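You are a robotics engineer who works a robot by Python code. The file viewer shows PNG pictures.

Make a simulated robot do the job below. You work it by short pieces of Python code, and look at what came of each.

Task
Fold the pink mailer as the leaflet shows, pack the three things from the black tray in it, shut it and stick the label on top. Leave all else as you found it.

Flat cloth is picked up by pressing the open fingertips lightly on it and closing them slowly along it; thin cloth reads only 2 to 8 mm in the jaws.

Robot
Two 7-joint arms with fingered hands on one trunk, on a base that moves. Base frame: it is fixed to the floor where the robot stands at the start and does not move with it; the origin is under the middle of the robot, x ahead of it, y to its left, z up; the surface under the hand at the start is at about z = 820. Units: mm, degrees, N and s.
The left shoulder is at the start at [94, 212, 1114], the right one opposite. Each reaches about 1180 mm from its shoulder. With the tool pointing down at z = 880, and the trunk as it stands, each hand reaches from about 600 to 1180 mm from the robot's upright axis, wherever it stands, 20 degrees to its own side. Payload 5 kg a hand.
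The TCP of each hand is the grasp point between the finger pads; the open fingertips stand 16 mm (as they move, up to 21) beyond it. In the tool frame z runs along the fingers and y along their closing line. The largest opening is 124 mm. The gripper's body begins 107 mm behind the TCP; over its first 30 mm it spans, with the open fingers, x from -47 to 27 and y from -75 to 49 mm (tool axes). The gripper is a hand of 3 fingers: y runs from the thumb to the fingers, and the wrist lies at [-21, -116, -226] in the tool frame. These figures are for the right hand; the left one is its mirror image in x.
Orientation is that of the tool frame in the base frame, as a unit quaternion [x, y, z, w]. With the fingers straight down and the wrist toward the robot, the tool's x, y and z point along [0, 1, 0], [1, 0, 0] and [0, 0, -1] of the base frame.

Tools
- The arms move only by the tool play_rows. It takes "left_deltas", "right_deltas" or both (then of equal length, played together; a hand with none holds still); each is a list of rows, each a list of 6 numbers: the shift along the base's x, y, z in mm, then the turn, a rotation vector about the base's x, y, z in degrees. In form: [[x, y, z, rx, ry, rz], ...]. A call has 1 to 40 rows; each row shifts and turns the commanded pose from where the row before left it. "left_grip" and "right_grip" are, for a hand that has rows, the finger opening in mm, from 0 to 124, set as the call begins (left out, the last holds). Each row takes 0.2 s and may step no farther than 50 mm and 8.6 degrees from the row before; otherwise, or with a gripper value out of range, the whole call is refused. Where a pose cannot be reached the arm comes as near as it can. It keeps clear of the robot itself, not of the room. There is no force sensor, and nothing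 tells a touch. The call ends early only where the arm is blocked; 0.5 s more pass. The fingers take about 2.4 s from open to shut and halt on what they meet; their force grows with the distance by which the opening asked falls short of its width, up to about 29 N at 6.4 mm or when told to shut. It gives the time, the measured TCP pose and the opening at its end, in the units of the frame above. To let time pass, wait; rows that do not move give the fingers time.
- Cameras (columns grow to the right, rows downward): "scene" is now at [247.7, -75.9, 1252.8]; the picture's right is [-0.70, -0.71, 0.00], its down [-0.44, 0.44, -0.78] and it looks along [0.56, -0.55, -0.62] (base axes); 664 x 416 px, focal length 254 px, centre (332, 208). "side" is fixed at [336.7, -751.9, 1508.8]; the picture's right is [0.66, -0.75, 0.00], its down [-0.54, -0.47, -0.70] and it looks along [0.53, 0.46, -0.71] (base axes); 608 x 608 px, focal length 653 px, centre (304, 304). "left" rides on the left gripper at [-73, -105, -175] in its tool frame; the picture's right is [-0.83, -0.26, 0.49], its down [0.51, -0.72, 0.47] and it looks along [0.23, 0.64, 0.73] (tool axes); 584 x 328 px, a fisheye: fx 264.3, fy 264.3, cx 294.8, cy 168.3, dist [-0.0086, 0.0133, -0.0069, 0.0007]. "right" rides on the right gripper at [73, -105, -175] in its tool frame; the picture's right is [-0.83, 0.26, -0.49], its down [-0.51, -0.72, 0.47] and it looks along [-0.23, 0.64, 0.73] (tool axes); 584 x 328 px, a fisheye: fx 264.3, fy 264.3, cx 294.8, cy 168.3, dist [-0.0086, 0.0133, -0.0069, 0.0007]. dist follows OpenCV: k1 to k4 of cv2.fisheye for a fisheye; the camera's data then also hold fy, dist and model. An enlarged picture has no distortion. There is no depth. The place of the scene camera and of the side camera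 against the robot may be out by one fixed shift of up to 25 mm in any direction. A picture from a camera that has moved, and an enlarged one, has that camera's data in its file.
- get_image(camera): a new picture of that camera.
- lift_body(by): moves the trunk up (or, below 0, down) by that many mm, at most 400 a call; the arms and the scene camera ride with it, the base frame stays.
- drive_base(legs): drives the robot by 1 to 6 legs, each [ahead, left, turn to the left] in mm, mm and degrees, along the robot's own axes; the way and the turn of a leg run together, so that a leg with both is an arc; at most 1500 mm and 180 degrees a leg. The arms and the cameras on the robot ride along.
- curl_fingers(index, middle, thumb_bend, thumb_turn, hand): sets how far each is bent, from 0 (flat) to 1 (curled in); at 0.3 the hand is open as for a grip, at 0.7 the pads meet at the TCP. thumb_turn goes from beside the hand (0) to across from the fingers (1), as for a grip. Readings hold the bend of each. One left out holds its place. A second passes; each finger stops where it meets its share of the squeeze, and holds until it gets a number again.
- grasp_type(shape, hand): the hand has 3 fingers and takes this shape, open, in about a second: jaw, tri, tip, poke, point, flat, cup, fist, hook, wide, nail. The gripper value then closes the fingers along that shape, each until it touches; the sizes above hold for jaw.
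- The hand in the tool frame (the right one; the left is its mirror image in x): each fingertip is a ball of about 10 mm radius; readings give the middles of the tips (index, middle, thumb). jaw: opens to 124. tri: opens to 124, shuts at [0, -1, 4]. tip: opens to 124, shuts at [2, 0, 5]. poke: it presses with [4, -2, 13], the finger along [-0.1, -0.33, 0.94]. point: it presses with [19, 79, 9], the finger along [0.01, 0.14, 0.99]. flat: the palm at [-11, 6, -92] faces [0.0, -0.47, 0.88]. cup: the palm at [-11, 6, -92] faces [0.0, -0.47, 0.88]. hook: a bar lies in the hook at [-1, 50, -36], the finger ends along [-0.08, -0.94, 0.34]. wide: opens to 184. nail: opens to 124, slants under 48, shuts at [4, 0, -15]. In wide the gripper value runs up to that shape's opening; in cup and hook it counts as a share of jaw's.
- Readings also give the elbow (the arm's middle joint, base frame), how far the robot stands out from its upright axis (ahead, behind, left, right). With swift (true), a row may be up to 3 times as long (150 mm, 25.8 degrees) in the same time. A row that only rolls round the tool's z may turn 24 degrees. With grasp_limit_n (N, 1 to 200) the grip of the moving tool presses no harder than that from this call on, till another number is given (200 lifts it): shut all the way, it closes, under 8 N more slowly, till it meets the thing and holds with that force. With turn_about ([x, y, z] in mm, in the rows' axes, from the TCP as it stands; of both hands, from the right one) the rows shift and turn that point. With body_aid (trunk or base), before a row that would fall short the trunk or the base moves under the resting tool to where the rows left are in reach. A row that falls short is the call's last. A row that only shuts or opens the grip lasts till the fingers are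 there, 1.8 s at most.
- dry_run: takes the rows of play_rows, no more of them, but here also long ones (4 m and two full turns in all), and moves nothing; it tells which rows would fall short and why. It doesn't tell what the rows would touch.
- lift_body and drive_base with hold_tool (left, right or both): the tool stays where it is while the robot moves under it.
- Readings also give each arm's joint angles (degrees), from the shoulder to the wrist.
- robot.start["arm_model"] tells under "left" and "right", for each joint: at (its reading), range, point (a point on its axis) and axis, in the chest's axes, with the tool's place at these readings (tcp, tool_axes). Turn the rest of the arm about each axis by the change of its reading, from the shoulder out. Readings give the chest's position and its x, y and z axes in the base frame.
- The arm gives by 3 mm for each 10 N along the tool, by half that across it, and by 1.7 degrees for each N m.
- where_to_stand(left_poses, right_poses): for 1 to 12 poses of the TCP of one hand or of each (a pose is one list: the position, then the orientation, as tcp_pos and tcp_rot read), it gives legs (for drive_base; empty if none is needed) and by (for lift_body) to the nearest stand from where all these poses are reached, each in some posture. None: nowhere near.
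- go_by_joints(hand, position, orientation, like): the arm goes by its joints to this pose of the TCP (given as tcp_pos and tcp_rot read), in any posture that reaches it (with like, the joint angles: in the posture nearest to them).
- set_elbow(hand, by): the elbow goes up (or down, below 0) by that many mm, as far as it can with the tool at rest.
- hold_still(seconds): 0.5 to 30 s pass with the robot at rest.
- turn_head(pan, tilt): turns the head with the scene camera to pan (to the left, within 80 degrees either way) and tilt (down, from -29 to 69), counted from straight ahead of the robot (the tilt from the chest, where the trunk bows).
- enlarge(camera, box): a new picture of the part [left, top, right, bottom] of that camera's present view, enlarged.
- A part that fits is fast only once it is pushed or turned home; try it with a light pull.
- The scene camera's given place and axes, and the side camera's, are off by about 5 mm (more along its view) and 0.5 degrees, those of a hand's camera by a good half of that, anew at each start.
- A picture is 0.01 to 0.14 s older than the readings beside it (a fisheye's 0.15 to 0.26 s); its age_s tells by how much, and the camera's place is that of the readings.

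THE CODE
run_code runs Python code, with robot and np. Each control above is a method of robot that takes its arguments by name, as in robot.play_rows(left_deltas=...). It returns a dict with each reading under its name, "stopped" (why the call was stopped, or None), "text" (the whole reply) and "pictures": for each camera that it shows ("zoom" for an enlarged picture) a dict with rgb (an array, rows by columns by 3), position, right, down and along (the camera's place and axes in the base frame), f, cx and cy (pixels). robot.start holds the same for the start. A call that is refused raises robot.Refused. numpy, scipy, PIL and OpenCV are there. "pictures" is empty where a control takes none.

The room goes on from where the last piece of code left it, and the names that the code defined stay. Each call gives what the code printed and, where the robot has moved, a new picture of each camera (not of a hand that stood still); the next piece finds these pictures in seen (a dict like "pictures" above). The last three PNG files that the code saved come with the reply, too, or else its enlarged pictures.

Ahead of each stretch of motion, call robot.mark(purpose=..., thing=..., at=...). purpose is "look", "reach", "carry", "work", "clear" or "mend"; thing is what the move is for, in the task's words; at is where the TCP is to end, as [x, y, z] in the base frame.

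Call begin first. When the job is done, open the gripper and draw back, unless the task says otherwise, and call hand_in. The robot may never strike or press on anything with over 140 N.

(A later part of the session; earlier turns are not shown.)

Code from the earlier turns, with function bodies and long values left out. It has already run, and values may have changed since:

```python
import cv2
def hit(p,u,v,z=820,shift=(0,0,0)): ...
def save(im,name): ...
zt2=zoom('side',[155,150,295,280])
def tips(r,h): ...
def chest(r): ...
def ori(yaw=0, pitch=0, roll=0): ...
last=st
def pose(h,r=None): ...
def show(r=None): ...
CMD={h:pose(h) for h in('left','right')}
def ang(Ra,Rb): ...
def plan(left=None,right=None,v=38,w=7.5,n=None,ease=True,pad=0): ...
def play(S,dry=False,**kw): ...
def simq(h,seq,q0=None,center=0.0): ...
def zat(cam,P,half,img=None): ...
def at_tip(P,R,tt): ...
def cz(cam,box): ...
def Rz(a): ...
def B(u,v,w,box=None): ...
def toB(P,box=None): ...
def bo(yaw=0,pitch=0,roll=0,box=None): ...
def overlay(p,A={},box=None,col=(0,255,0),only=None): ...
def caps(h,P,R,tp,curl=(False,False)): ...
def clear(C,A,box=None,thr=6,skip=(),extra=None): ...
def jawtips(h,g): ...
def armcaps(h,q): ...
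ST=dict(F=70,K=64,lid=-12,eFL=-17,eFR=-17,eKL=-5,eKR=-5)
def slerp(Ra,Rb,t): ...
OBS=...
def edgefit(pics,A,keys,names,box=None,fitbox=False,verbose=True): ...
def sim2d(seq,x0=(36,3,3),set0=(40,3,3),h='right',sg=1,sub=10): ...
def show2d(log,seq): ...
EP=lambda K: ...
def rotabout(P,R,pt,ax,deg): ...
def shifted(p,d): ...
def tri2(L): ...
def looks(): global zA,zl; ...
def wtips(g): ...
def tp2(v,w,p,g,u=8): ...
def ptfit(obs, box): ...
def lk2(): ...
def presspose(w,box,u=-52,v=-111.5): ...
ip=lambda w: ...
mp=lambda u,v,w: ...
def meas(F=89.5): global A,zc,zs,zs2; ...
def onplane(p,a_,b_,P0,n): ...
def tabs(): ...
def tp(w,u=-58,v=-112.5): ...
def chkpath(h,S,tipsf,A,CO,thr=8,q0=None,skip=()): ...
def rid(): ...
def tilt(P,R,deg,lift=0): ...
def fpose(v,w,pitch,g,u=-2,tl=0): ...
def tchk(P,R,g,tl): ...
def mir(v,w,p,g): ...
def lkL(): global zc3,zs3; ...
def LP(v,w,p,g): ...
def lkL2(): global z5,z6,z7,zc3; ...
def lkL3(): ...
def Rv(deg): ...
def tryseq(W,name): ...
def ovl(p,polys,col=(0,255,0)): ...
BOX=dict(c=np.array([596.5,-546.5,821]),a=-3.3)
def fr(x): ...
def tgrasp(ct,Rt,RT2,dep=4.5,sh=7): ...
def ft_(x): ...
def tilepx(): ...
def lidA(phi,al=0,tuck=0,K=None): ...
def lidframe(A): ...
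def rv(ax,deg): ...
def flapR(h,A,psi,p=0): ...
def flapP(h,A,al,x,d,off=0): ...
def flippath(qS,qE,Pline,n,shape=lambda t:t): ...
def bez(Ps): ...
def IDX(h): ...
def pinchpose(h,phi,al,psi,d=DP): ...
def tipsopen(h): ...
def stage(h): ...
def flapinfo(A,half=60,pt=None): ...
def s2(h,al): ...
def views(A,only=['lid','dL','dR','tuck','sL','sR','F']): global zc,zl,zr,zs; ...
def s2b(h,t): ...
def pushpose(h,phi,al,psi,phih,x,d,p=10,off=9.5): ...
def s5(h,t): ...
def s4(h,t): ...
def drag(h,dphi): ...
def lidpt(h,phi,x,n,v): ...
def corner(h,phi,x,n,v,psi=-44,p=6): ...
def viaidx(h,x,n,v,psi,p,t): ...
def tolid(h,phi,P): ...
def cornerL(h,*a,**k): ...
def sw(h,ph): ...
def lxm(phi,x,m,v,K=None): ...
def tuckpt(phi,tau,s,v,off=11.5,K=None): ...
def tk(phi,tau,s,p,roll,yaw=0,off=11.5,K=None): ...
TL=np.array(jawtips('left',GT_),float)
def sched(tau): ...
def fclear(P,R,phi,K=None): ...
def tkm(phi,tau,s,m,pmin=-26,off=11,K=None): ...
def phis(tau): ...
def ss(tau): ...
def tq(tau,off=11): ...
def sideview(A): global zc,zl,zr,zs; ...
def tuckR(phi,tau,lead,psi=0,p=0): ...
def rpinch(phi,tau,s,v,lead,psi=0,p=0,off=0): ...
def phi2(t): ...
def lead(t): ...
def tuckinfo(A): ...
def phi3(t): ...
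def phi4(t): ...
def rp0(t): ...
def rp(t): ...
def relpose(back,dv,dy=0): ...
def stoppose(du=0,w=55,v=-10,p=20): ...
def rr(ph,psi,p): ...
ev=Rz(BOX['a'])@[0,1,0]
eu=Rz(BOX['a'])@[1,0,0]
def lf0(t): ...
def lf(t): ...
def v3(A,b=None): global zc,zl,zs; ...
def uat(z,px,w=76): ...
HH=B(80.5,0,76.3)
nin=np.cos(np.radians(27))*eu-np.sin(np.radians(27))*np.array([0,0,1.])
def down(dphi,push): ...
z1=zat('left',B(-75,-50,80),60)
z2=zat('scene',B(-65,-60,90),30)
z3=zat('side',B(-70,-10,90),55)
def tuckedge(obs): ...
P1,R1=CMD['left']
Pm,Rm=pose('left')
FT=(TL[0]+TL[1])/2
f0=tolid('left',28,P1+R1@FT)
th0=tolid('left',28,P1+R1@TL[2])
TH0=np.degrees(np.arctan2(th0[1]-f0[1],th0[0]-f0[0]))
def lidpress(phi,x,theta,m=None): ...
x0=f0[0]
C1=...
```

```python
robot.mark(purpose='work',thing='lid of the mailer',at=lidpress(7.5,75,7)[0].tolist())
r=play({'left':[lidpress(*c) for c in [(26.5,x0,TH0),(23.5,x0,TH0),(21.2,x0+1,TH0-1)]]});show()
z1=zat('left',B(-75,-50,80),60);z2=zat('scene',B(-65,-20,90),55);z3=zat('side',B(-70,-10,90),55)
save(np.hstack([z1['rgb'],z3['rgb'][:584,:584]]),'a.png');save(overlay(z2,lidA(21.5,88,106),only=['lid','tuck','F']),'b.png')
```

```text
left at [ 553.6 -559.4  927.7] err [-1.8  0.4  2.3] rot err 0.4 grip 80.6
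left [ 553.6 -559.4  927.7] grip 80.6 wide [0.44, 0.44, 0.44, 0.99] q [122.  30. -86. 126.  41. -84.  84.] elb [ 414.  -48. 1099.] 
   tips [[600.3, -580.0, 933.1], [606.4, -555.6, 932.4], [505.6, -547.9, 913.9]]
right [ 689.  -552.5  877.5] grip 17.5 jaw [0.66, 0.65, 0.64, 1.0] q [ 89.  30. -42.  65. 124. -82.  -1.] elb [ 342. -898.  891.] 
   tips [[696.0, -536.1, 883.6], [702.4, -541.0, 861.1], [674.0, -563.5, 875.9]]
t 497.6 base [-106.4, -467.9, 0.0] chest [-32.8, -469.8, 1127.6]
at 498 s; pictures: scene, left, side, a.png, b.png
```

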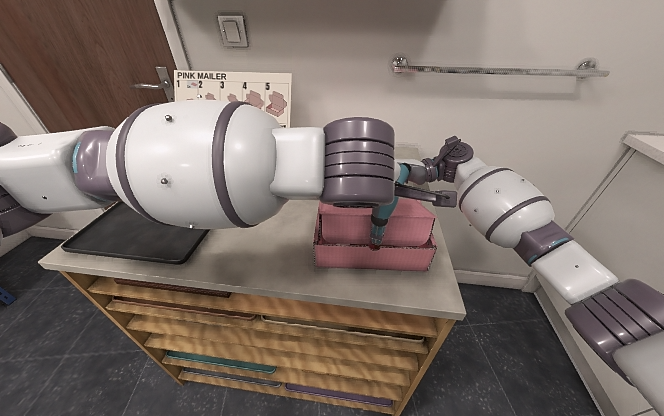

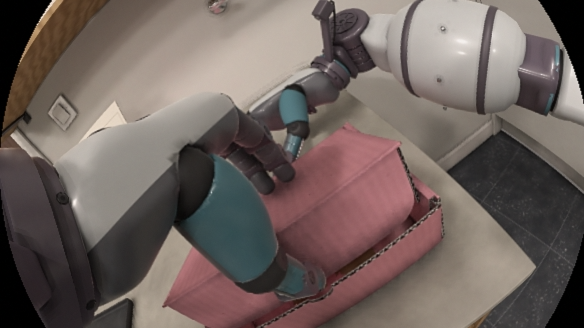

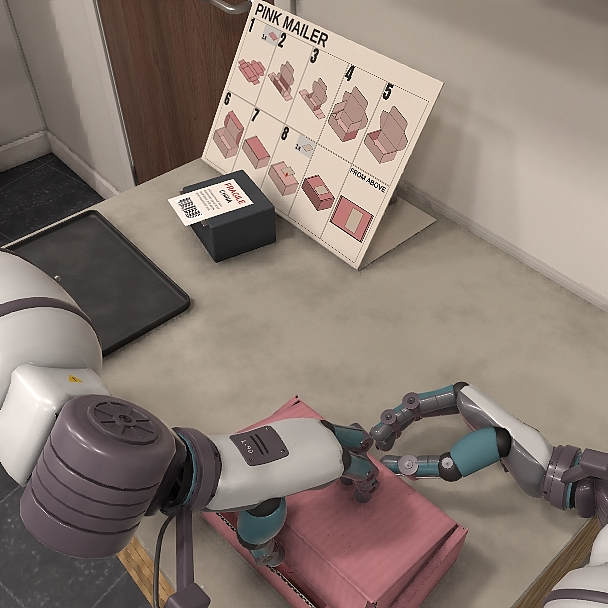

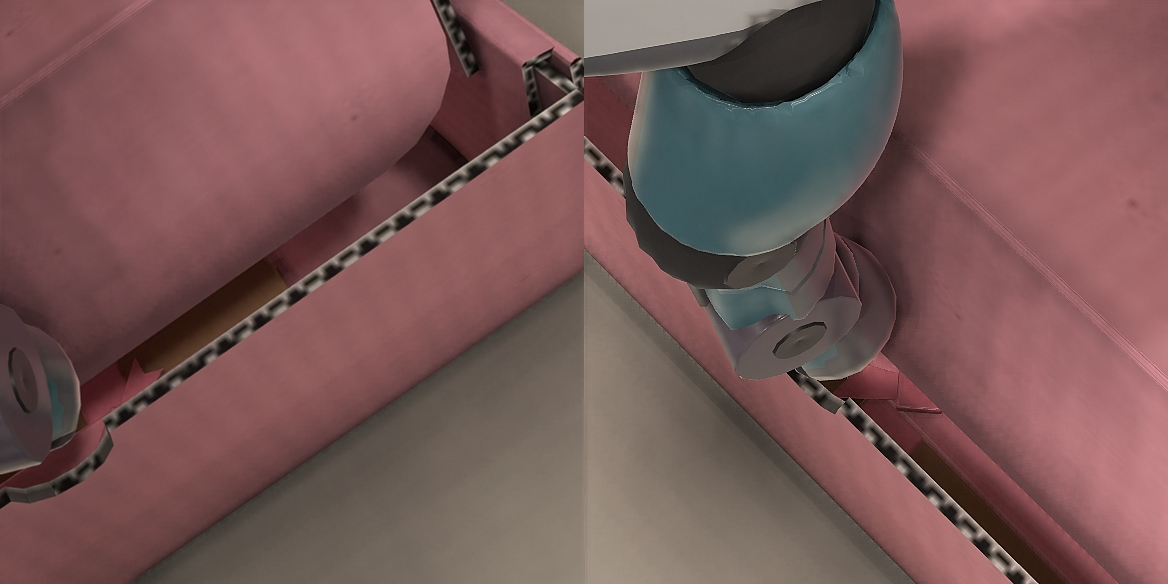

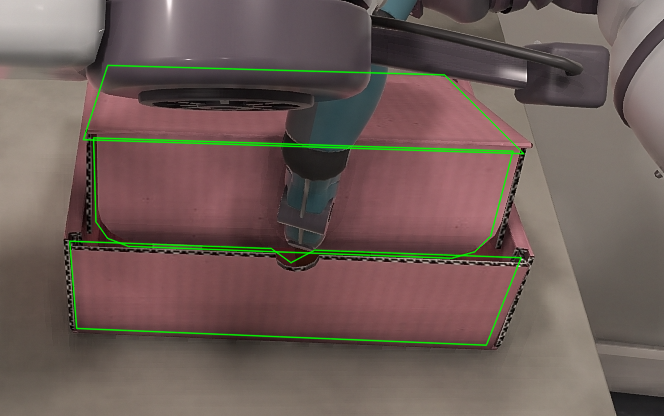

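```python
C1b=[(20,x0+3,31),(18,x0+6,26.5),(15,x0+10,20),(12,x0+13,14),(9,x0+14,9),(7,x0+14,7)]
r=play({'left':[lidpress(*c) for c in C1b]});show()
z1=zat('left',B(-60,-20,80),100);z2=zat('scene',B(-40,0,80),70);z3=zat('side',B(0,-20,80),150)
save(np.hstack([z1['rgb'],z3['rgb'][:584,:584]]),'a.png');save(overlay(z2,lidA(9,88,92),only=['lid','F']),'b.png')
```

```text
left at [ 537.2 -558.1  925.6] err [1.3 0.7 2.8] rot err 1.1 grip 76.1
left [ 537.2 -558.1  925.6] grip 76.1 wide [0.47, 0.41, 0.47, 1.0] q [123.  30. -84. 123.  54. -84.  82.] elb [ 412.  -48. 1104.] 
   tips [[580.1, -577.4, 923.0], [594.8, -555.8, 921.4], [493.6, -548.1, 920.5]]
right [ 687.6 -552.8  877.2] grip 17.7 jaw [0.66, 0.65, 0.64, 1.0] q [ 89.  30. -42.  66. 124. -82.  -1.] elb [ 342. -903.  889.] 
   tips [[694.6, -536.4, 883.3], [701.0, -541.3, 860.8], [672.2, -564.8, 876.1]]
t 499.3 base [-106.4, -467.9, 0.0] chest [-32.9, -469.7, 1127.5]
at 499 s; pictures: scene, left, side, a.png, b.png
```

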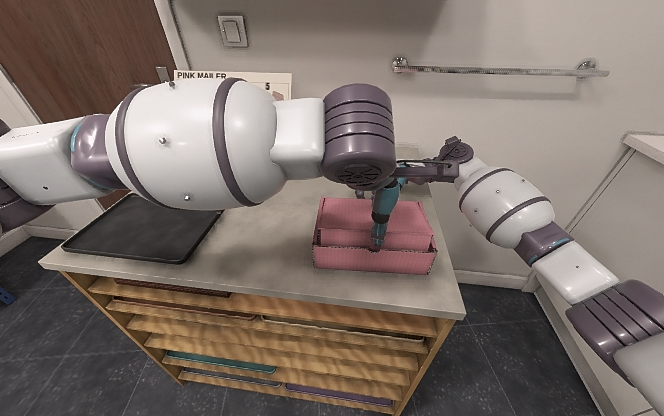

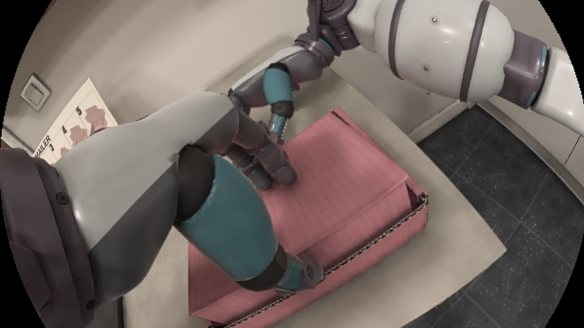

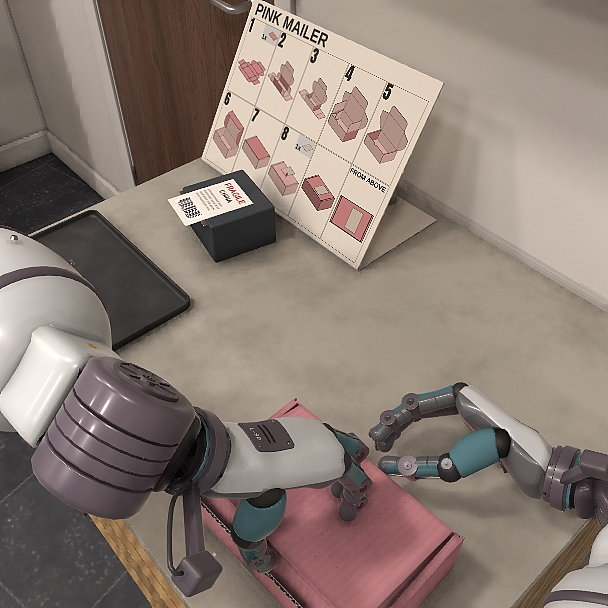

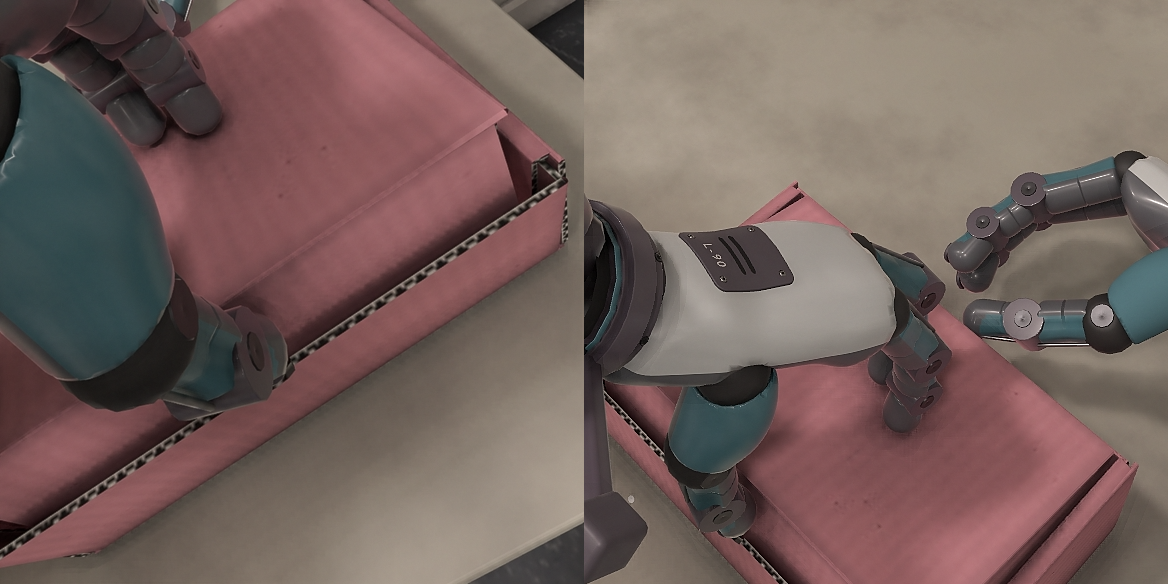

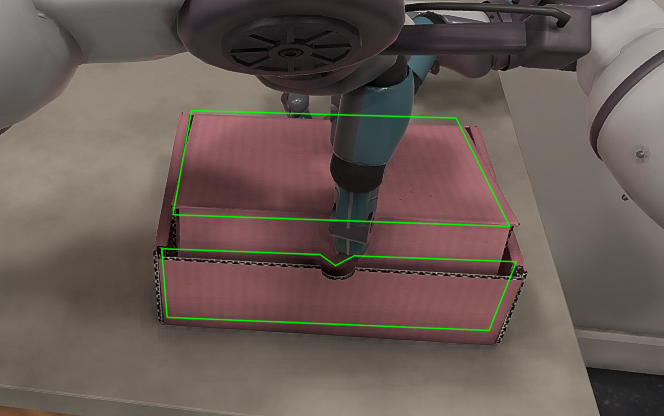

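```python
b0=dict(c=BOX['c']-eu*8,a=BOX['a']-0.5)
for pics in([z1],[z2],[z3],[z1,z3]):
    a,b=edgefit(pics,lidA(12,89,92),[],['F','oR','oL','K'],box=b0,fitbox=True,verbose=False);print(b)
save(np.hstack([overlay(z1,a,b,only=['lid','F','sR','sL']),overlay(z3,a,b,only=['lid','F','sR','sL'])[:584,:584]]),'a.png');save(overlay(z2,a,b,only=['lid','F','sR','sL']),'b.png')
print([toB(np.array(t),b).round(1) for t in tips(last,'left')])
```

```text
{'c': array([ 576.8, -550.8,  821. ]), 'a': np.float64(-4.5416401832092115)}
{'c': array([ 581.1, -551.9,  821. ]), 'a': np.float64(-4.91410540710774)}
{'c': array([ 575.9, -548. ,  821. ]), 'a': np.float64(-4.6527321705041444)}
{'c': array([ 576.8, -550.8,  821. ]), 'a': np.float64(-4.5356195482501915)}
[array([  5.4, -26.3, 102. ]), array([ 18.4,  -3.6, 100.4]), array([-83.1,  -3.9,  99.5])]
at 499 s; pictures: a.png, b.png
```

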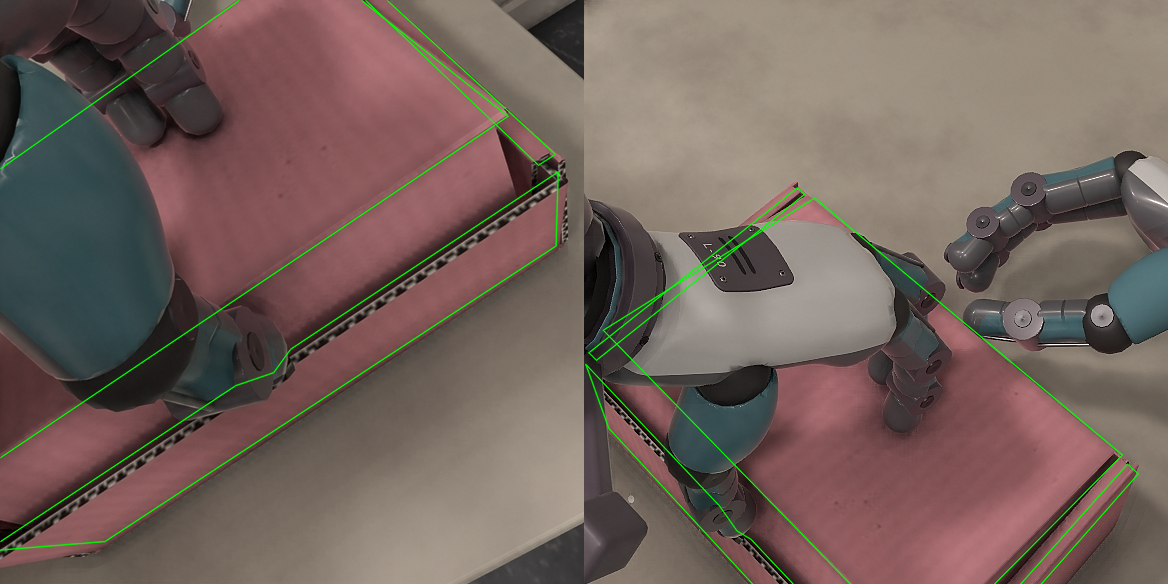

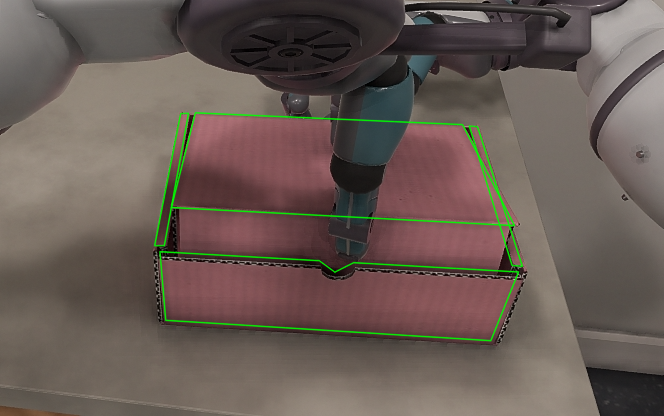

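```python
BOX['c']=np.array([576.3,-550.0,821]);BOX['a']=-4.6;ev=Rz(BOX['a'])@[0,1,0];eu=Rz(BOX['a'])@[1,0,0];ST['F']=85.5
Rp=CMD['left'][1];print(toB(CMD['left'][0]+Rp@FT).round(1),(Rz(-BOX['a'])@Rp[:,2]).round(3))
RPr=bo(-9,0,-2)
pts=[(12,-14,103,0.1),(8,-13,107,0.25),(-12,-9,111.5,0.5),(-34,-4,116,0.75),(-46,-1,116,1),(-47,0,108,1),(-48,0,99,1),(-48.5,0,91,1),(-48.5,0,86.5,1),(-48.5,0,84.5,1)]
S=[at_tip(B(u,v,w),slerp(Rp,RPr,t),FT) for u,v,w,t in pts]
r=play({'left':S},dry=True)
if 'every row is in reach' in r['text']:
    robot.mark(purpose='work',thing='lid of the mailer',at=S[-1][0].tolist())
    r=play({'left':S});show();print([toB(np.array(t)).round(1) for t in tips(last,'left')])
    z1=zat('left',B(-60,-20,80),100);z2=zat('scene',B(-40,0,80),70);z3=zat('side',B(0,-20,80),150);z4=zat('right',B(0,-100,78),70)
    save(np.hstack([z1['rgb'],z3['rgb'][:584,:584]]),'a.png');save(z2['rgb'],'b.png');save(z4['rgb'],'c.png')
```

```text
[ 10.5 -16.1  97. ] [ 0.  -0.1 -1. ]
every row is in reach
left fingertips at the last pose, as now bent (base frame): [[521.0, -556.0, 906.0], [535.0, -535.0, 906.0], [434.0, -527.0, 907.0]]
left at [ 478.6 -539.   912.3] err [ 0.1 -0.9  1.4] rot err 0.4 grip 80.5
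left [ 478.6 -539.   912.3] grip 80.5 wide [0.44, 0.44, 0.44, 0.99] q [123.  31. -85. 131.  55. -89.  86.] elb [ 411.  -40. 1106.] 
   tips [[525.5, -558.7, 907.8], [529.7, -535.1, 907.0], [429.3, -526.9, 909.1]]
right [ 687.8 -552.8  877. ] grip 17.7 jaw [0.66, 0.65, 0.64, 1.0] q [ 89.  30. -42.  65. 124. -82.  -1.] elb [ 342. -901.  887.] 
   tips [[694.8, -536.4, 883.1], [701.2, -541.3, 860.6], [672.4, -564.8, 875.9]]
t 501.6 base [-106.4, -467.9, 0.0] chest [-34.0, -469.2, 1129.0]
[array([-50. , -12.8,  86.8]), array([-47.7,  11.1,  86. ]), array([-148.4,   11.3,   88.1])]
at 502 s; pictures: scene, left, side, a.png, b.png, c.png
```

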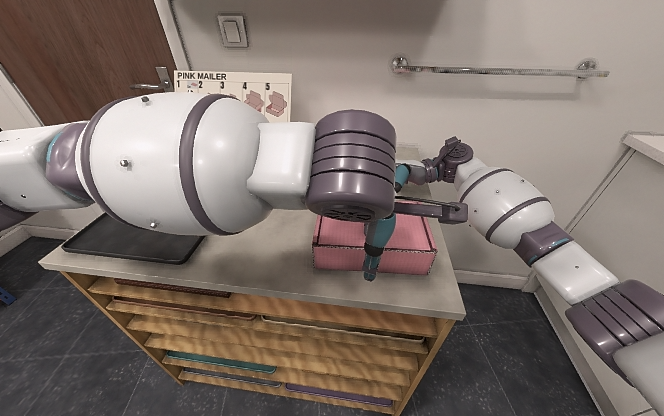

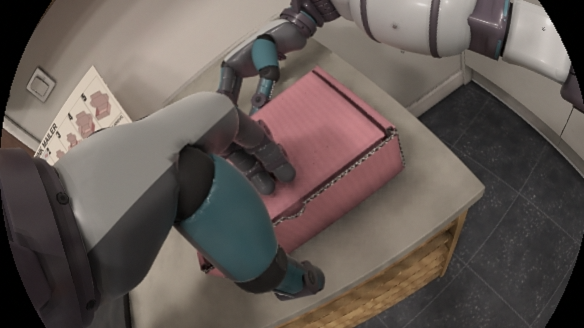

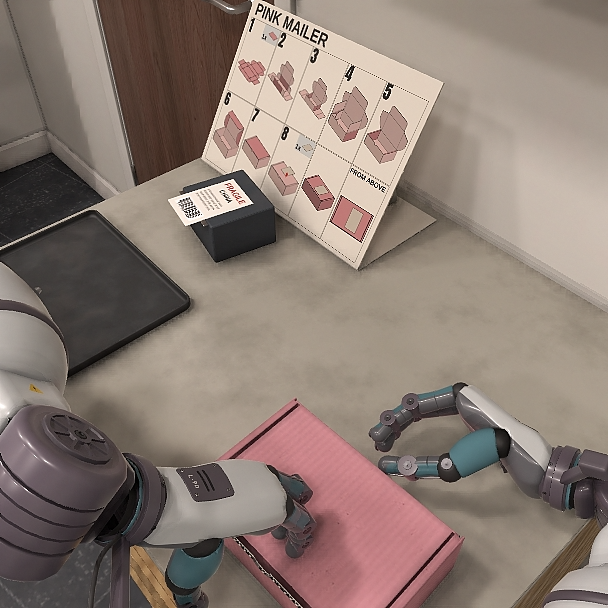

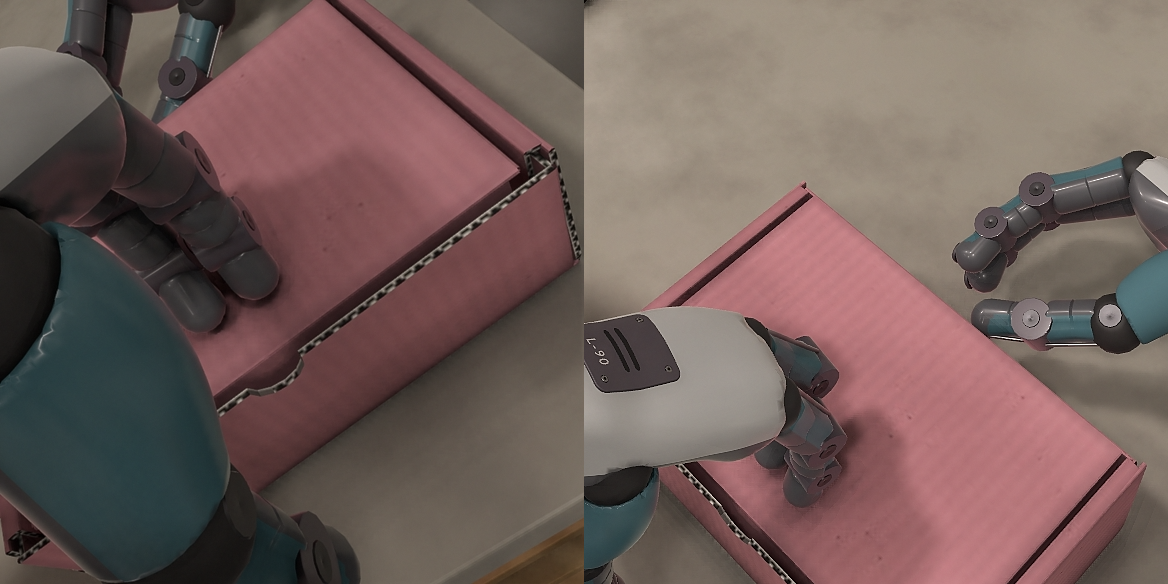

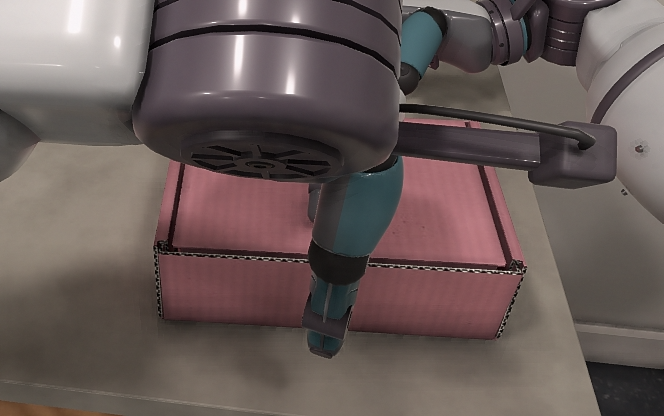

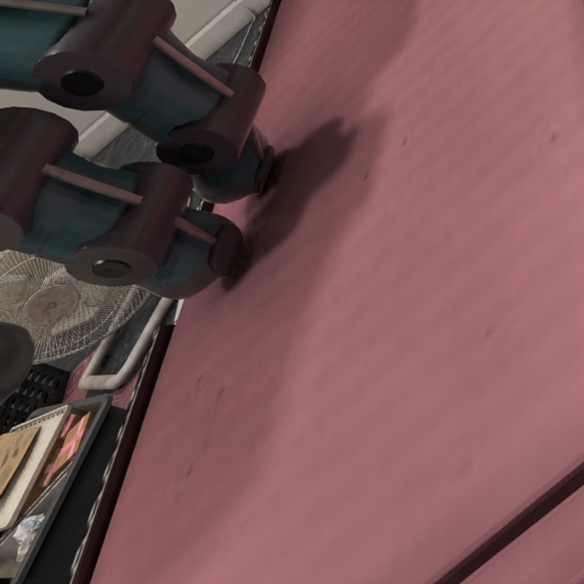

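```python
zA=cz('side',[155,155,285,270]);zB=cz('side',[255,140,395,260]);zC=zat('right',[830,-70,898],40)
save(zA['rgb'],'a.png');save(zB['rgb'],'b.png');save(zC['rgb'],'c.png')
print(zA['rgb'].shape,zC['rgb'].shape,zt2['rgb'].shape if 'zt2' in globals() else None)
```

```text
(608, 608, 3) (584, 584, 3) (608, 608, 3)
at 502 s; pictures: a.png, b.png, c.png
```

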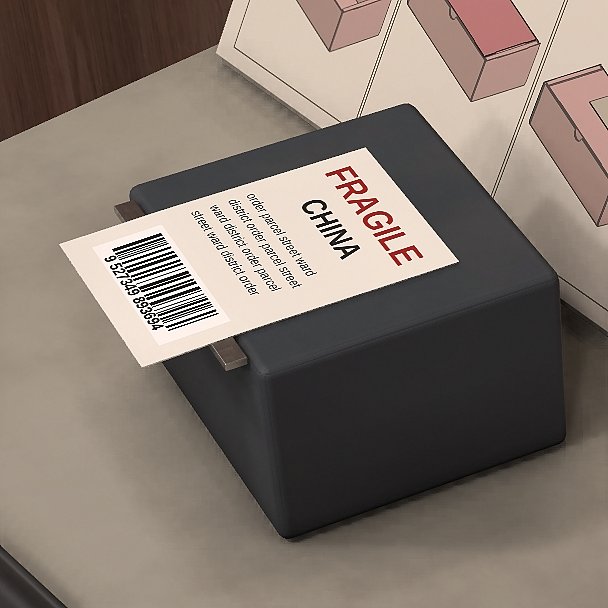

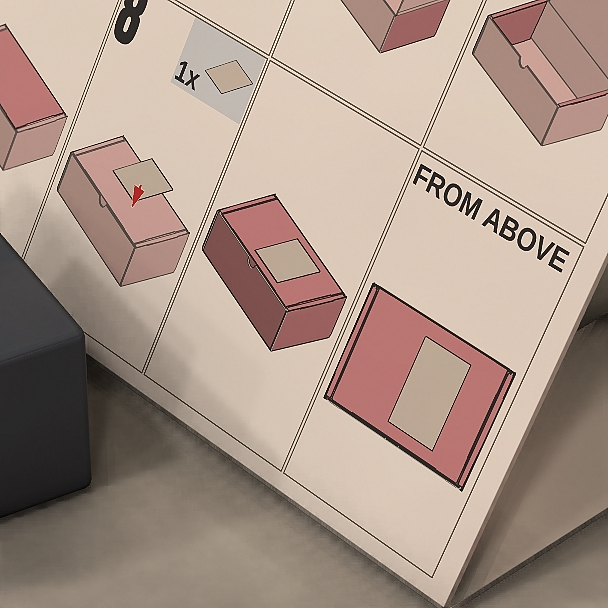

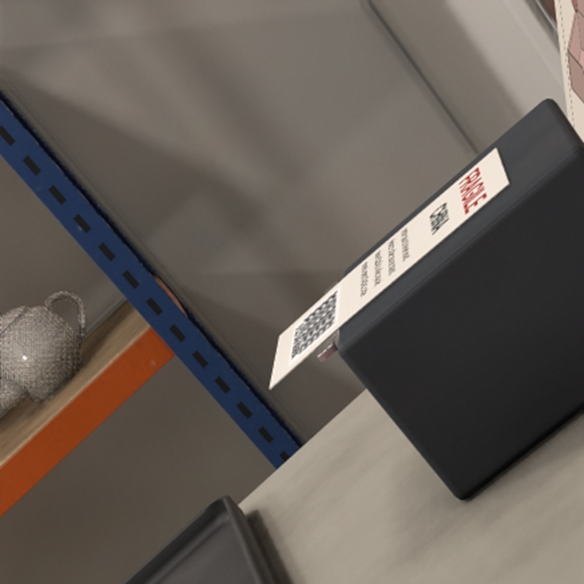

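```python
zB=cz('side',[322,188,382,244]);save(zB['rgb'],'b.png');zB2=cz('side',[290,170,345,220]);save(zB2['rgb'],'c.png')
print(zB['rgb'].shape)
```

```text
(608, 608, 3)
at 502 s; pictures: b.png, c.png
```

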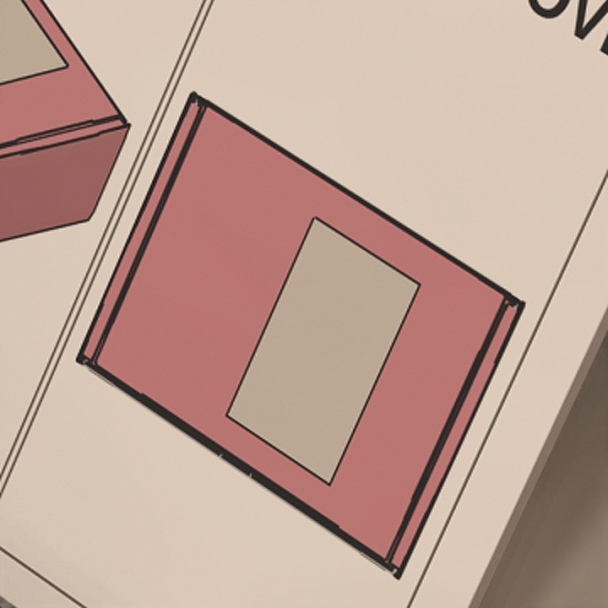

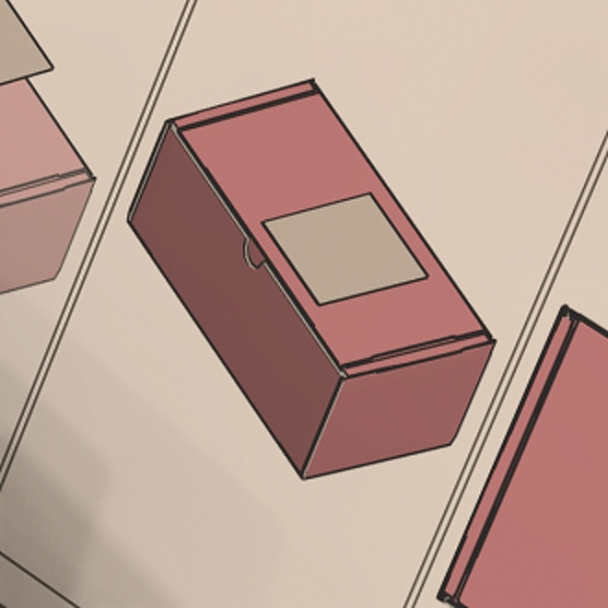

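```python
src=np.float32([[192,93],[525,304],[399,578],[77,360]]);dst=np.float32([[78,119.5],[78,-119.5],[-78,-119.5],[-78,119.5]])
Hh=cv2.getPerspectiveTransform(src,dst)
L=cv2.perspectiveTransform(np.float32([[[314.5,217.5],[420,285],[330.5,485],[226.5,415]]]),Hh)[0];print(L.round(1),L.mean(0).round(1))
print(cv2.perspectiveTransform(np.float32([[[220,455],[250,475]]]),Hh)[0].round(1))
pa={'NL':(60,243),'FL':(365,148),'FR':(459,262),'NR':(141,367)}
pc={'NL':(277,338),'FL':(497,148),'FR':(509,184),'NR':(269,389)}
LC={}
for k in pa:
    LC[k]=tri2([(zA,*pa[k]),(zC,*pc[k])]);print(k,LC[k],hit(zA,*pa[k],898).round(1))
```

```text
[[ 57.2  17.6]
 [ 57.2 -58. ]
 [-57.2 -58.5]
 [-57.1  17.9]] [  0.  -20.3]
[[-77.2  11.4]
 [-77.  -10.8]]
NL (array([823.5, -19.5, 892.9]), [0.2, 0.2]) [819.8 -25.3 898. ]
FL (array([932.5, -57.3, 892.7]), [0.7, 0.7]) [926.4 -63.6 898. ]
FR (array([ 905.4, -130.1,  893.1]), [0.5, 0.5]) [ 900.2 -135.2  898. ]
NR (array([797.7, -90.4, 892.3]), [0.5, 0.5]) [792.8 -96.8 898. ]
at 502 s; pictures: none, as the robot has not moved
```

```python
cp,cR=chest(last)
LZ=894.5
LCs={k:hit(zA,*pa[k],LZ) for k in pa}
NM=(LCs['NL']+LCs['NR'])/2;FM=(LCs['FL']+LCs['FR'])/2;LHD=np.degrees(np.arctan2(*(FM-NM)[1::-1]));print(NM.round(1),FM.round(1),LHD,np.linalg.norm(FM-NM),np.linalg.norm(LCs['NL']-LCs['NR']))
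lu=(FM-NM)/np.linalg.norm(FM-NM);lv=np.cross([0,0,1],lu)
for nm,px in(('bar front R',(225,367)),('bar back R',(246,358)),('bar front L',(115,207)),('body R',(268,374)),('body L',(130,190))):
    for zz in(LZ-1,LZ-5): q=hit(zA,*px,zz)-NM;print(nm,zz,round(q@lu,1),round(q@lv,1),end=' | ')
    print()
PINCH=np.array([2,0,4.5])
def grasp(p=58,back=0,dz=0): return at_tip(NM+lu*(16-back)+[0,0,dz],ori(LHD,p,0),PINCH)
def lay(p=73.5,dz=0,du=0,dv=0): 
    s=np.radians(90-p);return at_tip(B(57.2-98.3*np.cos(s)+du,-20.3+dv,77.5+98.3*np.sin(s)+dz),bo(0,p,0),PINCH)
P0_,R0_=CMD['left']
WG=[(P0_+[0,0,35],R0_),(np.array([520,-380,985.]),ori(-14,22,0)),(np.array([660,-130,935.]),ori(-19,48,0)),grasp(58,55,8)]
SG=plan(left=WG,v=40,w=7.5,ease=False)['left']+[grasp(58,25,2),grasp()]
for i,((P,R),(q,e,m,el)) in enumerate(zip(SG,simq('left',SG,center=0.02))):
    if i%2==0 or i>len(SG)-3: print(i,P.round(),q.round(),round(e,1),round(m),el.round(),clear(caps('left',P,R,jawtips('left',40))+armcaps('left',q),lidA(0,90,90),thr=25,extra=OBS))
old=CMD['left'];CMD['left']=grasp()
WC_=[grasp(58,10,60),(np.array([680,-260,975.]),ori(-14,66,0)),lay(73.5,45),lay()]
SC=plan(left=WC_,v=40,w=7.5,ease=False)['left'];CMD['left']=old
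for i,((P,R),(q,e,m,el)) in enumerate(zip(SC,simq('left',SC,q0=q,center=0.02))):
    if i%2==0 or i>len(SC)-3: print(i,P.round(),q.round(),round(e,1),round(m),el.round(),clear(caps('left',P,R,jawtips('left',0))+armcaps('left',q),lidA(0,90,90),thr=25,extra=OBS))
r=play({'left':SG+SC},dry=True)
```

```text
[809.  -57.2 894.5] [916.6 -95.7 894.5] -19.692032275809854 114.35284675790052 76.8679099695767
bar front R 893.5 23.5 -50.7 | bar front R 889.5 25.1 -45.8 | 
bar back R 893.5 31.3 -49.7 | bar back R 889.5 32.9 -44.8 | 
bar front L 893.5 25.1 50.1 | bar front L 889.5 26.7 55.7 | 
body R 893.5 34.2 -60.9 | body R 889.5 35.8 -56.1 | 
body L 893.5 33.3 57.0 | body L 889.5 35.0 62.6 | 
0 [ 480. -534.  947.] [126.  31. -83. 131.  58. -90.  85.] 0.0 13 [ 409.  -38. 1130.] {}
2 [ 499. -459.  965.] [126.  43. -84. 138.  49. -86.  82.] 0.0 6 [ 355.   44. 1128.] {}
4 [ 519. -384.  984.] [123.  56. -82. 143.  38. -78.  77.] 0.0 1 [ 279.  120. 1114.] {}
6 [ 556. -316.  972.] [116.  68. -82. 141.  28. -62.  73.] 0.0 3 [ 195.  172. 1092.] {}
8 [ 594. -248.  959.] [110.  76. -80. 136.  18. -45.  74.] 0.0 8 [ 127.  199. 1085.] {}
10 [ 632. -179.  945.] [102.  81. -78. 128.   1. -29.  84.] 0.0 16 [  86.  210. 1083.] {}
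12 [ 677. -117.  930.] [ 90.  81. -69. 117. -29. -18. 111.] 0.0 27 [  78.  210. 1067.] {}
14 [738. -69. 913.] [ 71.  73. -47. 104. -68. -10. 143.] 0.0 29 [  98.  194. 1002.] {'thumbtip-tray': 21}
16 [796. -55. 899.] [ 84.  69. -61.  93. -98. -14. 172.] 2.1 0 [148. 176. 997.] {'wrist-tray': 12, 'indextip-disp': 9, 'middle2-disp': 25, 'middletip-disp': 9, 'thumb2-tray': 14, 'thumbtip-tray': 11, 'thumbtip-disp': 24, 'fore2-tray': 19}
17 [820. -63. 897.] [ 90.  66. -68.  89. -96. -15. 172.] 2.6 0 [ 173.  168. 1003.] {'wrist-tray': 10, 'cam-tray': 24, 'index2-disp': 23, 'index3-disp': 24, 'indextip-disp': 7, 'middle2-disp': 23, 'middle3-disp': 23, 'middletip-disp': 7, 'thumb2-tray': 18, 'thumb2-disp': 15, 'thumbtip-tray': 20, 'thumbtip-disp': 16, 'fore2-tray': 17}
0 [814. -61. 935.] [ 92.  68. -66.  92. -91. -12. 169.] 0.0 3 [ 164.  175. 1016.] {'thumb2-disp': 18, 'thumbtip-disp': 8}
2 [ 781. -105.  961.] [ 90.  70. -65. 102. -59. -16. 137.] 0.0 35 [ 149.  182. 1022.] {}
4 [ 740. -169.  967.] [ 91.  71. -69. 113. -47. -28. 122.] 0.0 31 [ 147.  183. 1023.] {}
6 [ 698. -232.  972.] [ 90.  69. -70. 122. -42. -40. 112.] 0.0 22 [ 158.  176. 1009.] {}
8 [ 661. -299.  975.] [ 88.  63. -71. 128. -40. -52. 103.] 0.0 16 [187. 154. 980.] {}
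10 [ 629. -368.  974.] [ 86.  55. -72. 132. -41. -63.  94.] 0.0 12 [227. 114. 936.] {}
12 [ 596. -437.  974.] [ 84.  44. -73. 134. -45. -72.  85.] 0.0 10 [265.  53. 885.] {}
14 [ 563. -506.  973.] [ 81.  33. -75. 133. -51. -79.  77.] 0.0 11 [291. -25. 833.] {}
16 [ 533. -569.  966.] [ 77.  23. -77. 130. -59. -83.  71.] 0.0 14 [ 295. -105.  787.] {}
17 [ 533. -569.  928.] [ 74.  24. -78. 128. -63. -81.  74.] 0.0 16 [273. -99. 771.] {'thumb2-F': 6, 'thumb2-lid': 3, 'thumb2-tuck': 4, 'thumbtip-F': 12, 'thumbtip-lid': 4, 'thumbtip-tuck': 6}
every row is in reach
left fingertips at the last pose, as now bent (base frame): [[551.0, -578.0, 974.0], [553.0, -554.0, 973.0], [522.0, -567.0, 877.0]]
at 502 s; pictures: scene, side
```

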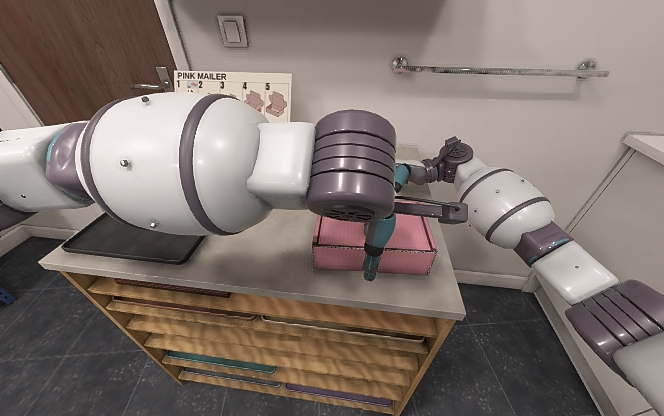

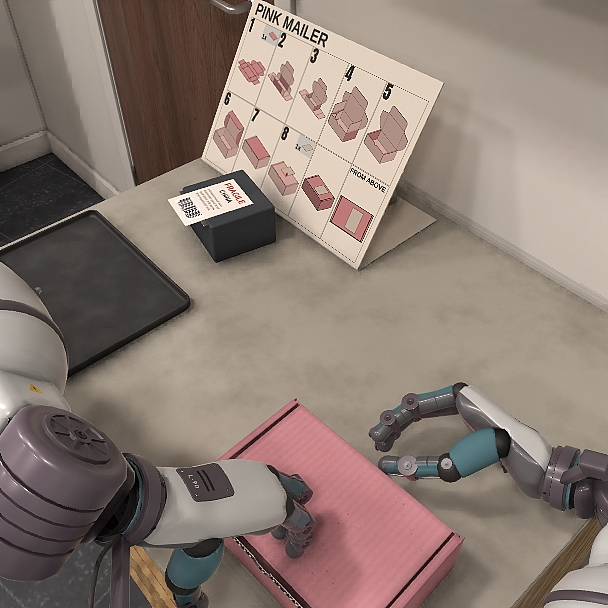

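```python
P0_,R0_=CMD['left']
robot.mark(purpose='clear',thing='lid of the mailer',at=(P0_+[4,0,22]).tolist())
r=play({'left':[(P0_+[0,0,3],R0_),(P0_+[1,0,10],R0_),(P0_+[4,0,22],R0_)]})
z1=zat('left',B(-60,-60,80),70);z3=zat('side',B(0,-20,80),150);z4=zat('right',B(0,-100,78),70);z2=zat('scene',B(-70,-100,78),18)
save(np.hstack([z1['rgb'],overlay(z1,lidA(0,90,90),only=['lid','sR','F'])]),'a.png');save(np.hstack([z4['rgb'],overlay(z4,lidA(0,90,90),only=['lid','sR','F'])]),'c.png');save(z2['rgb'],'b.png')
```

```text
left at [ 483.4 -537.1  931.8] err [ 0.9  1.  -1.1] rot err 0.5 grip 80.6
at 503 s; pictures: scene, left, side, a.png, c.png, b.png
```

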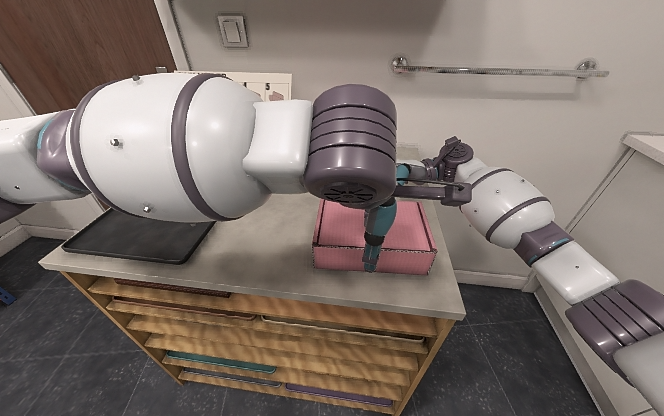

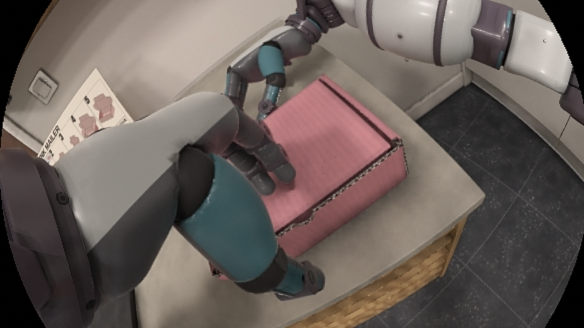

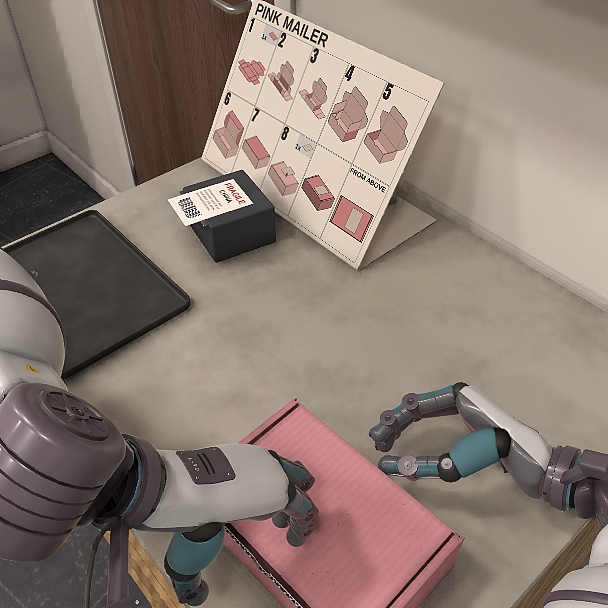

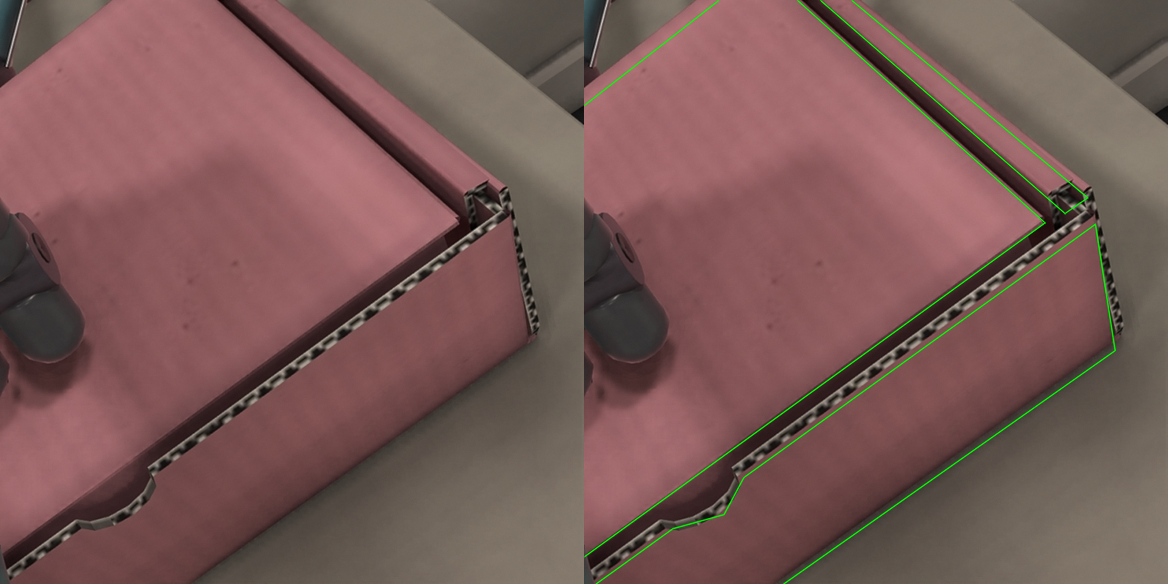

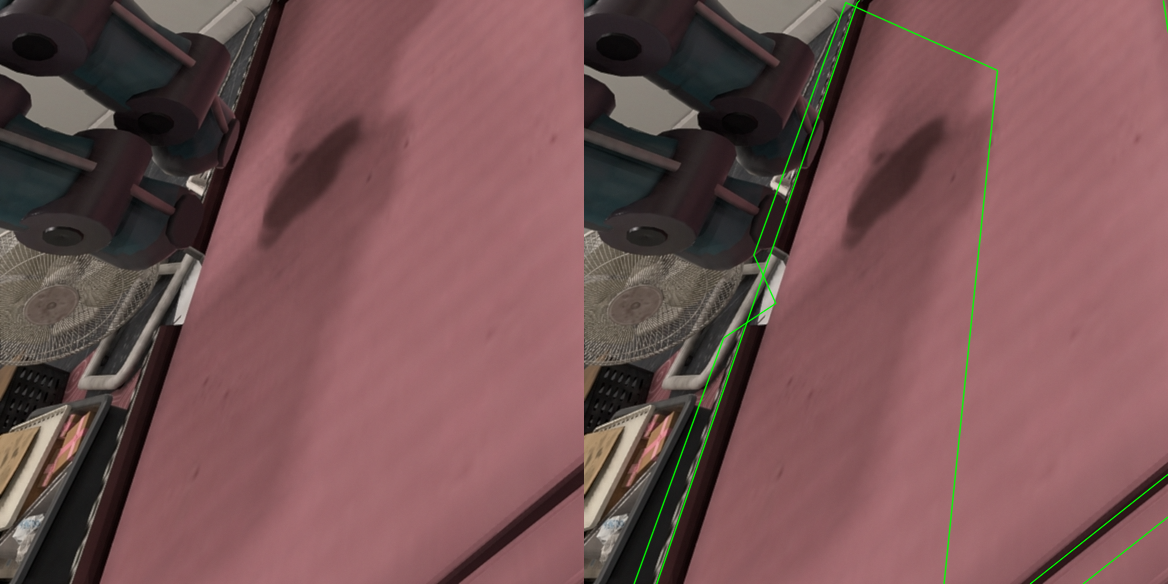

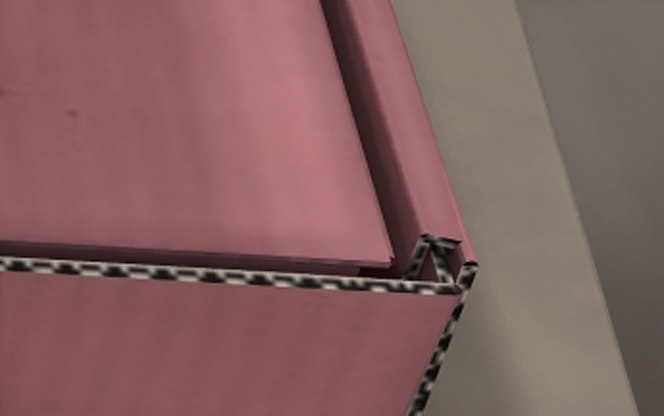

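```python
BOX['c']=np.array([578.5,-550.0,821])
cp,cR=chest(last)
P0_,R0_=CMD['left']
best=None
for mid1,mid2 in (((np.array([570,-440,985.]),ori(-14,8,0)),(np.array([680,-200,970.]),ori(-19,40,0))),):
    WG=[(P0_+[15,15,22],R0_),mid1,mid2,(grasp(58,75,25)[0]-lv*15,ori(LHD,55,0)),grasp(58,48,4)]
    SG=plan(left=WG,v=42,w=7.5,ease=True)['left']
    seq=SG+[grasp(58,25,2),grasp()]
    for i,((P,R),(q,e,m,el)) in enumerate(zip(seq,simq('left',seq,center=0.04))):
        if i%2==0 or i>len(seq)-4: print(i,P.round(),q.round(),round(e,1),round(m),el.round(),clear(caps('left',P,R,jawtips('left',80 if i<4 else 40))+armcaps('left',q),lidA(0,90,90),thr=25,extra=OBS))
r=play({'left':seq},dry=True)
if 'every row is in reach' in r['text']:
    robot.mark(purpose='reach',thing='label',at=grasp()[0].tolist())
    r=play({'left':SG},left_grip=36);show()
    LP=[LCs[k] for k in('NL','FL','FR','NR')]
    z1=zat('left',NM+lu*30,70);z3=zat('side',NM,75);z4=zat('right',NM,50)
    save(np.hstack([ovl(z1,[LP]),ovl(z4,[LP])]),'a.png');save(ovl(z3,[LP]),'b.png')
```

```text
0 [ 491. -529.  946.] [125.  32. -83. 129.  59. -89.  83.] 0.0 15 [ 406.  -33. 1128.] {}
2 [ 536. -479.  971.] [127.  39. -82. 128.  57. -85.  76.] 0.0 16 [ 377.   15. 1136.] {}
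4 [ 580. -418.  984.] [124.  47. -81. 128.  51. -78.  69.] 0.0 16 [ 333.   70. 1122.] {}
6 [ 613. -346.  979.] [118.  58. -78. 130.  42. -66.  63.] 0.0 14 [ 264.  130. 1092.] {}
8 [ 646. -275.  975.] [111.  67. -75. 128.  33. -49.  61.] 0.0 16 [ 194.  171. 1074.] {}
10 [ 679. -203.  970.] [102.  74. -71. 122.  22. -32.  65.] 0.0 22 [ 139.  193. 1066.] {}
12 [ 709. -134.  948.] [ 89.  76. -62. 114.   2. -17.  80.] 0.0 30 [ 110.  200. 1047.] {}
14 [739. -64. 926.] [ 63.  71. -34. 104. -25.  -4.  98.] 0.0 40 [ 92. 187. 975.] {}
16 [775. -47. 901.] [ 58.  60. -23.  95. -30.   4.  93.] 0.0 49 [111. 150. 899.] {'wrist-tray': 14, 'indextip-disp': 15, 'middletip-disp': 11, 'thumb2-tray': 16, 'thumbtip-tray': 8, 'fore2-tray': 21}
17 [796. -55. 899.] [ 62.  58. -27.  93. -29.   4.  92.] 0.0 51 [132. 141. 897.] {'wrist-tray': 12, 'indextip-disp': 9, 'middle2-disp': 25, 'middletip-disp': 9, 'thumb2-tray': 14, 'thumbtip-tray': 11, 'thumbtip-disp': 24, 'fore2-tray': 18}
18 [820. -63. 897.] [ 66.  56. -30.  89. -29.   4.  91.] 0.0 55 [156. 131. 896.] {'wrist-tray': 10, 'cam-tray': 24, 'index2-disp': 23, 'index3-disp': 24, 'indextip-disp': 7, 'middle2-disp': 23, 'middle3-disp': 23, 'middletip-disp': 7, 'thumb2-tray': 18, 'thumb2-disp': 15, 'thumbtip-tray': 20, 'thumbtip-disp': 16, 'fore2-tray': 14}
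every row is in reach
left fingertips at the last pose, as now bent (base frame): [[845.0, -80.0, 937.0], [853.0, -58.0, 936.0], [797.0, -54.0, 852.0]]
left at [775.2 -45.  902. ] err [0.6 2.  1.1] rot err 0.7 grip 35.7
left [775.2 -45.  902. ] grip 35.7 wide [0.59, 0.58, 0.59, 1.0] q [ 57.  59. -22.  95. -41.   5. 103.] elb [115. 146. 895.] 
   tips [[789.8, -59.5, 922.2], [798.2, -37.2, 922.4], [764.0, -41.1, 875.5]]
right [ 687.7 -553.2  877.3] grip 17.7 jaw [0.66, 0.65, 0.64, 1.0] q [ 89.  30. -42.  65. 124. -82.  -1.] elb [ 342. -901.  887.] 
   tips [[694.7, -536.8, 883.4], [701.1, -541.7, 860.9], [672.3, -565.2, 876.2]]
t 506.9 base [-106.5, -467.9, 0.0] chest [-32.8, -468.8, 1128.8]
at 507 s; pictures: scene, left, side, a.png, b.png
```

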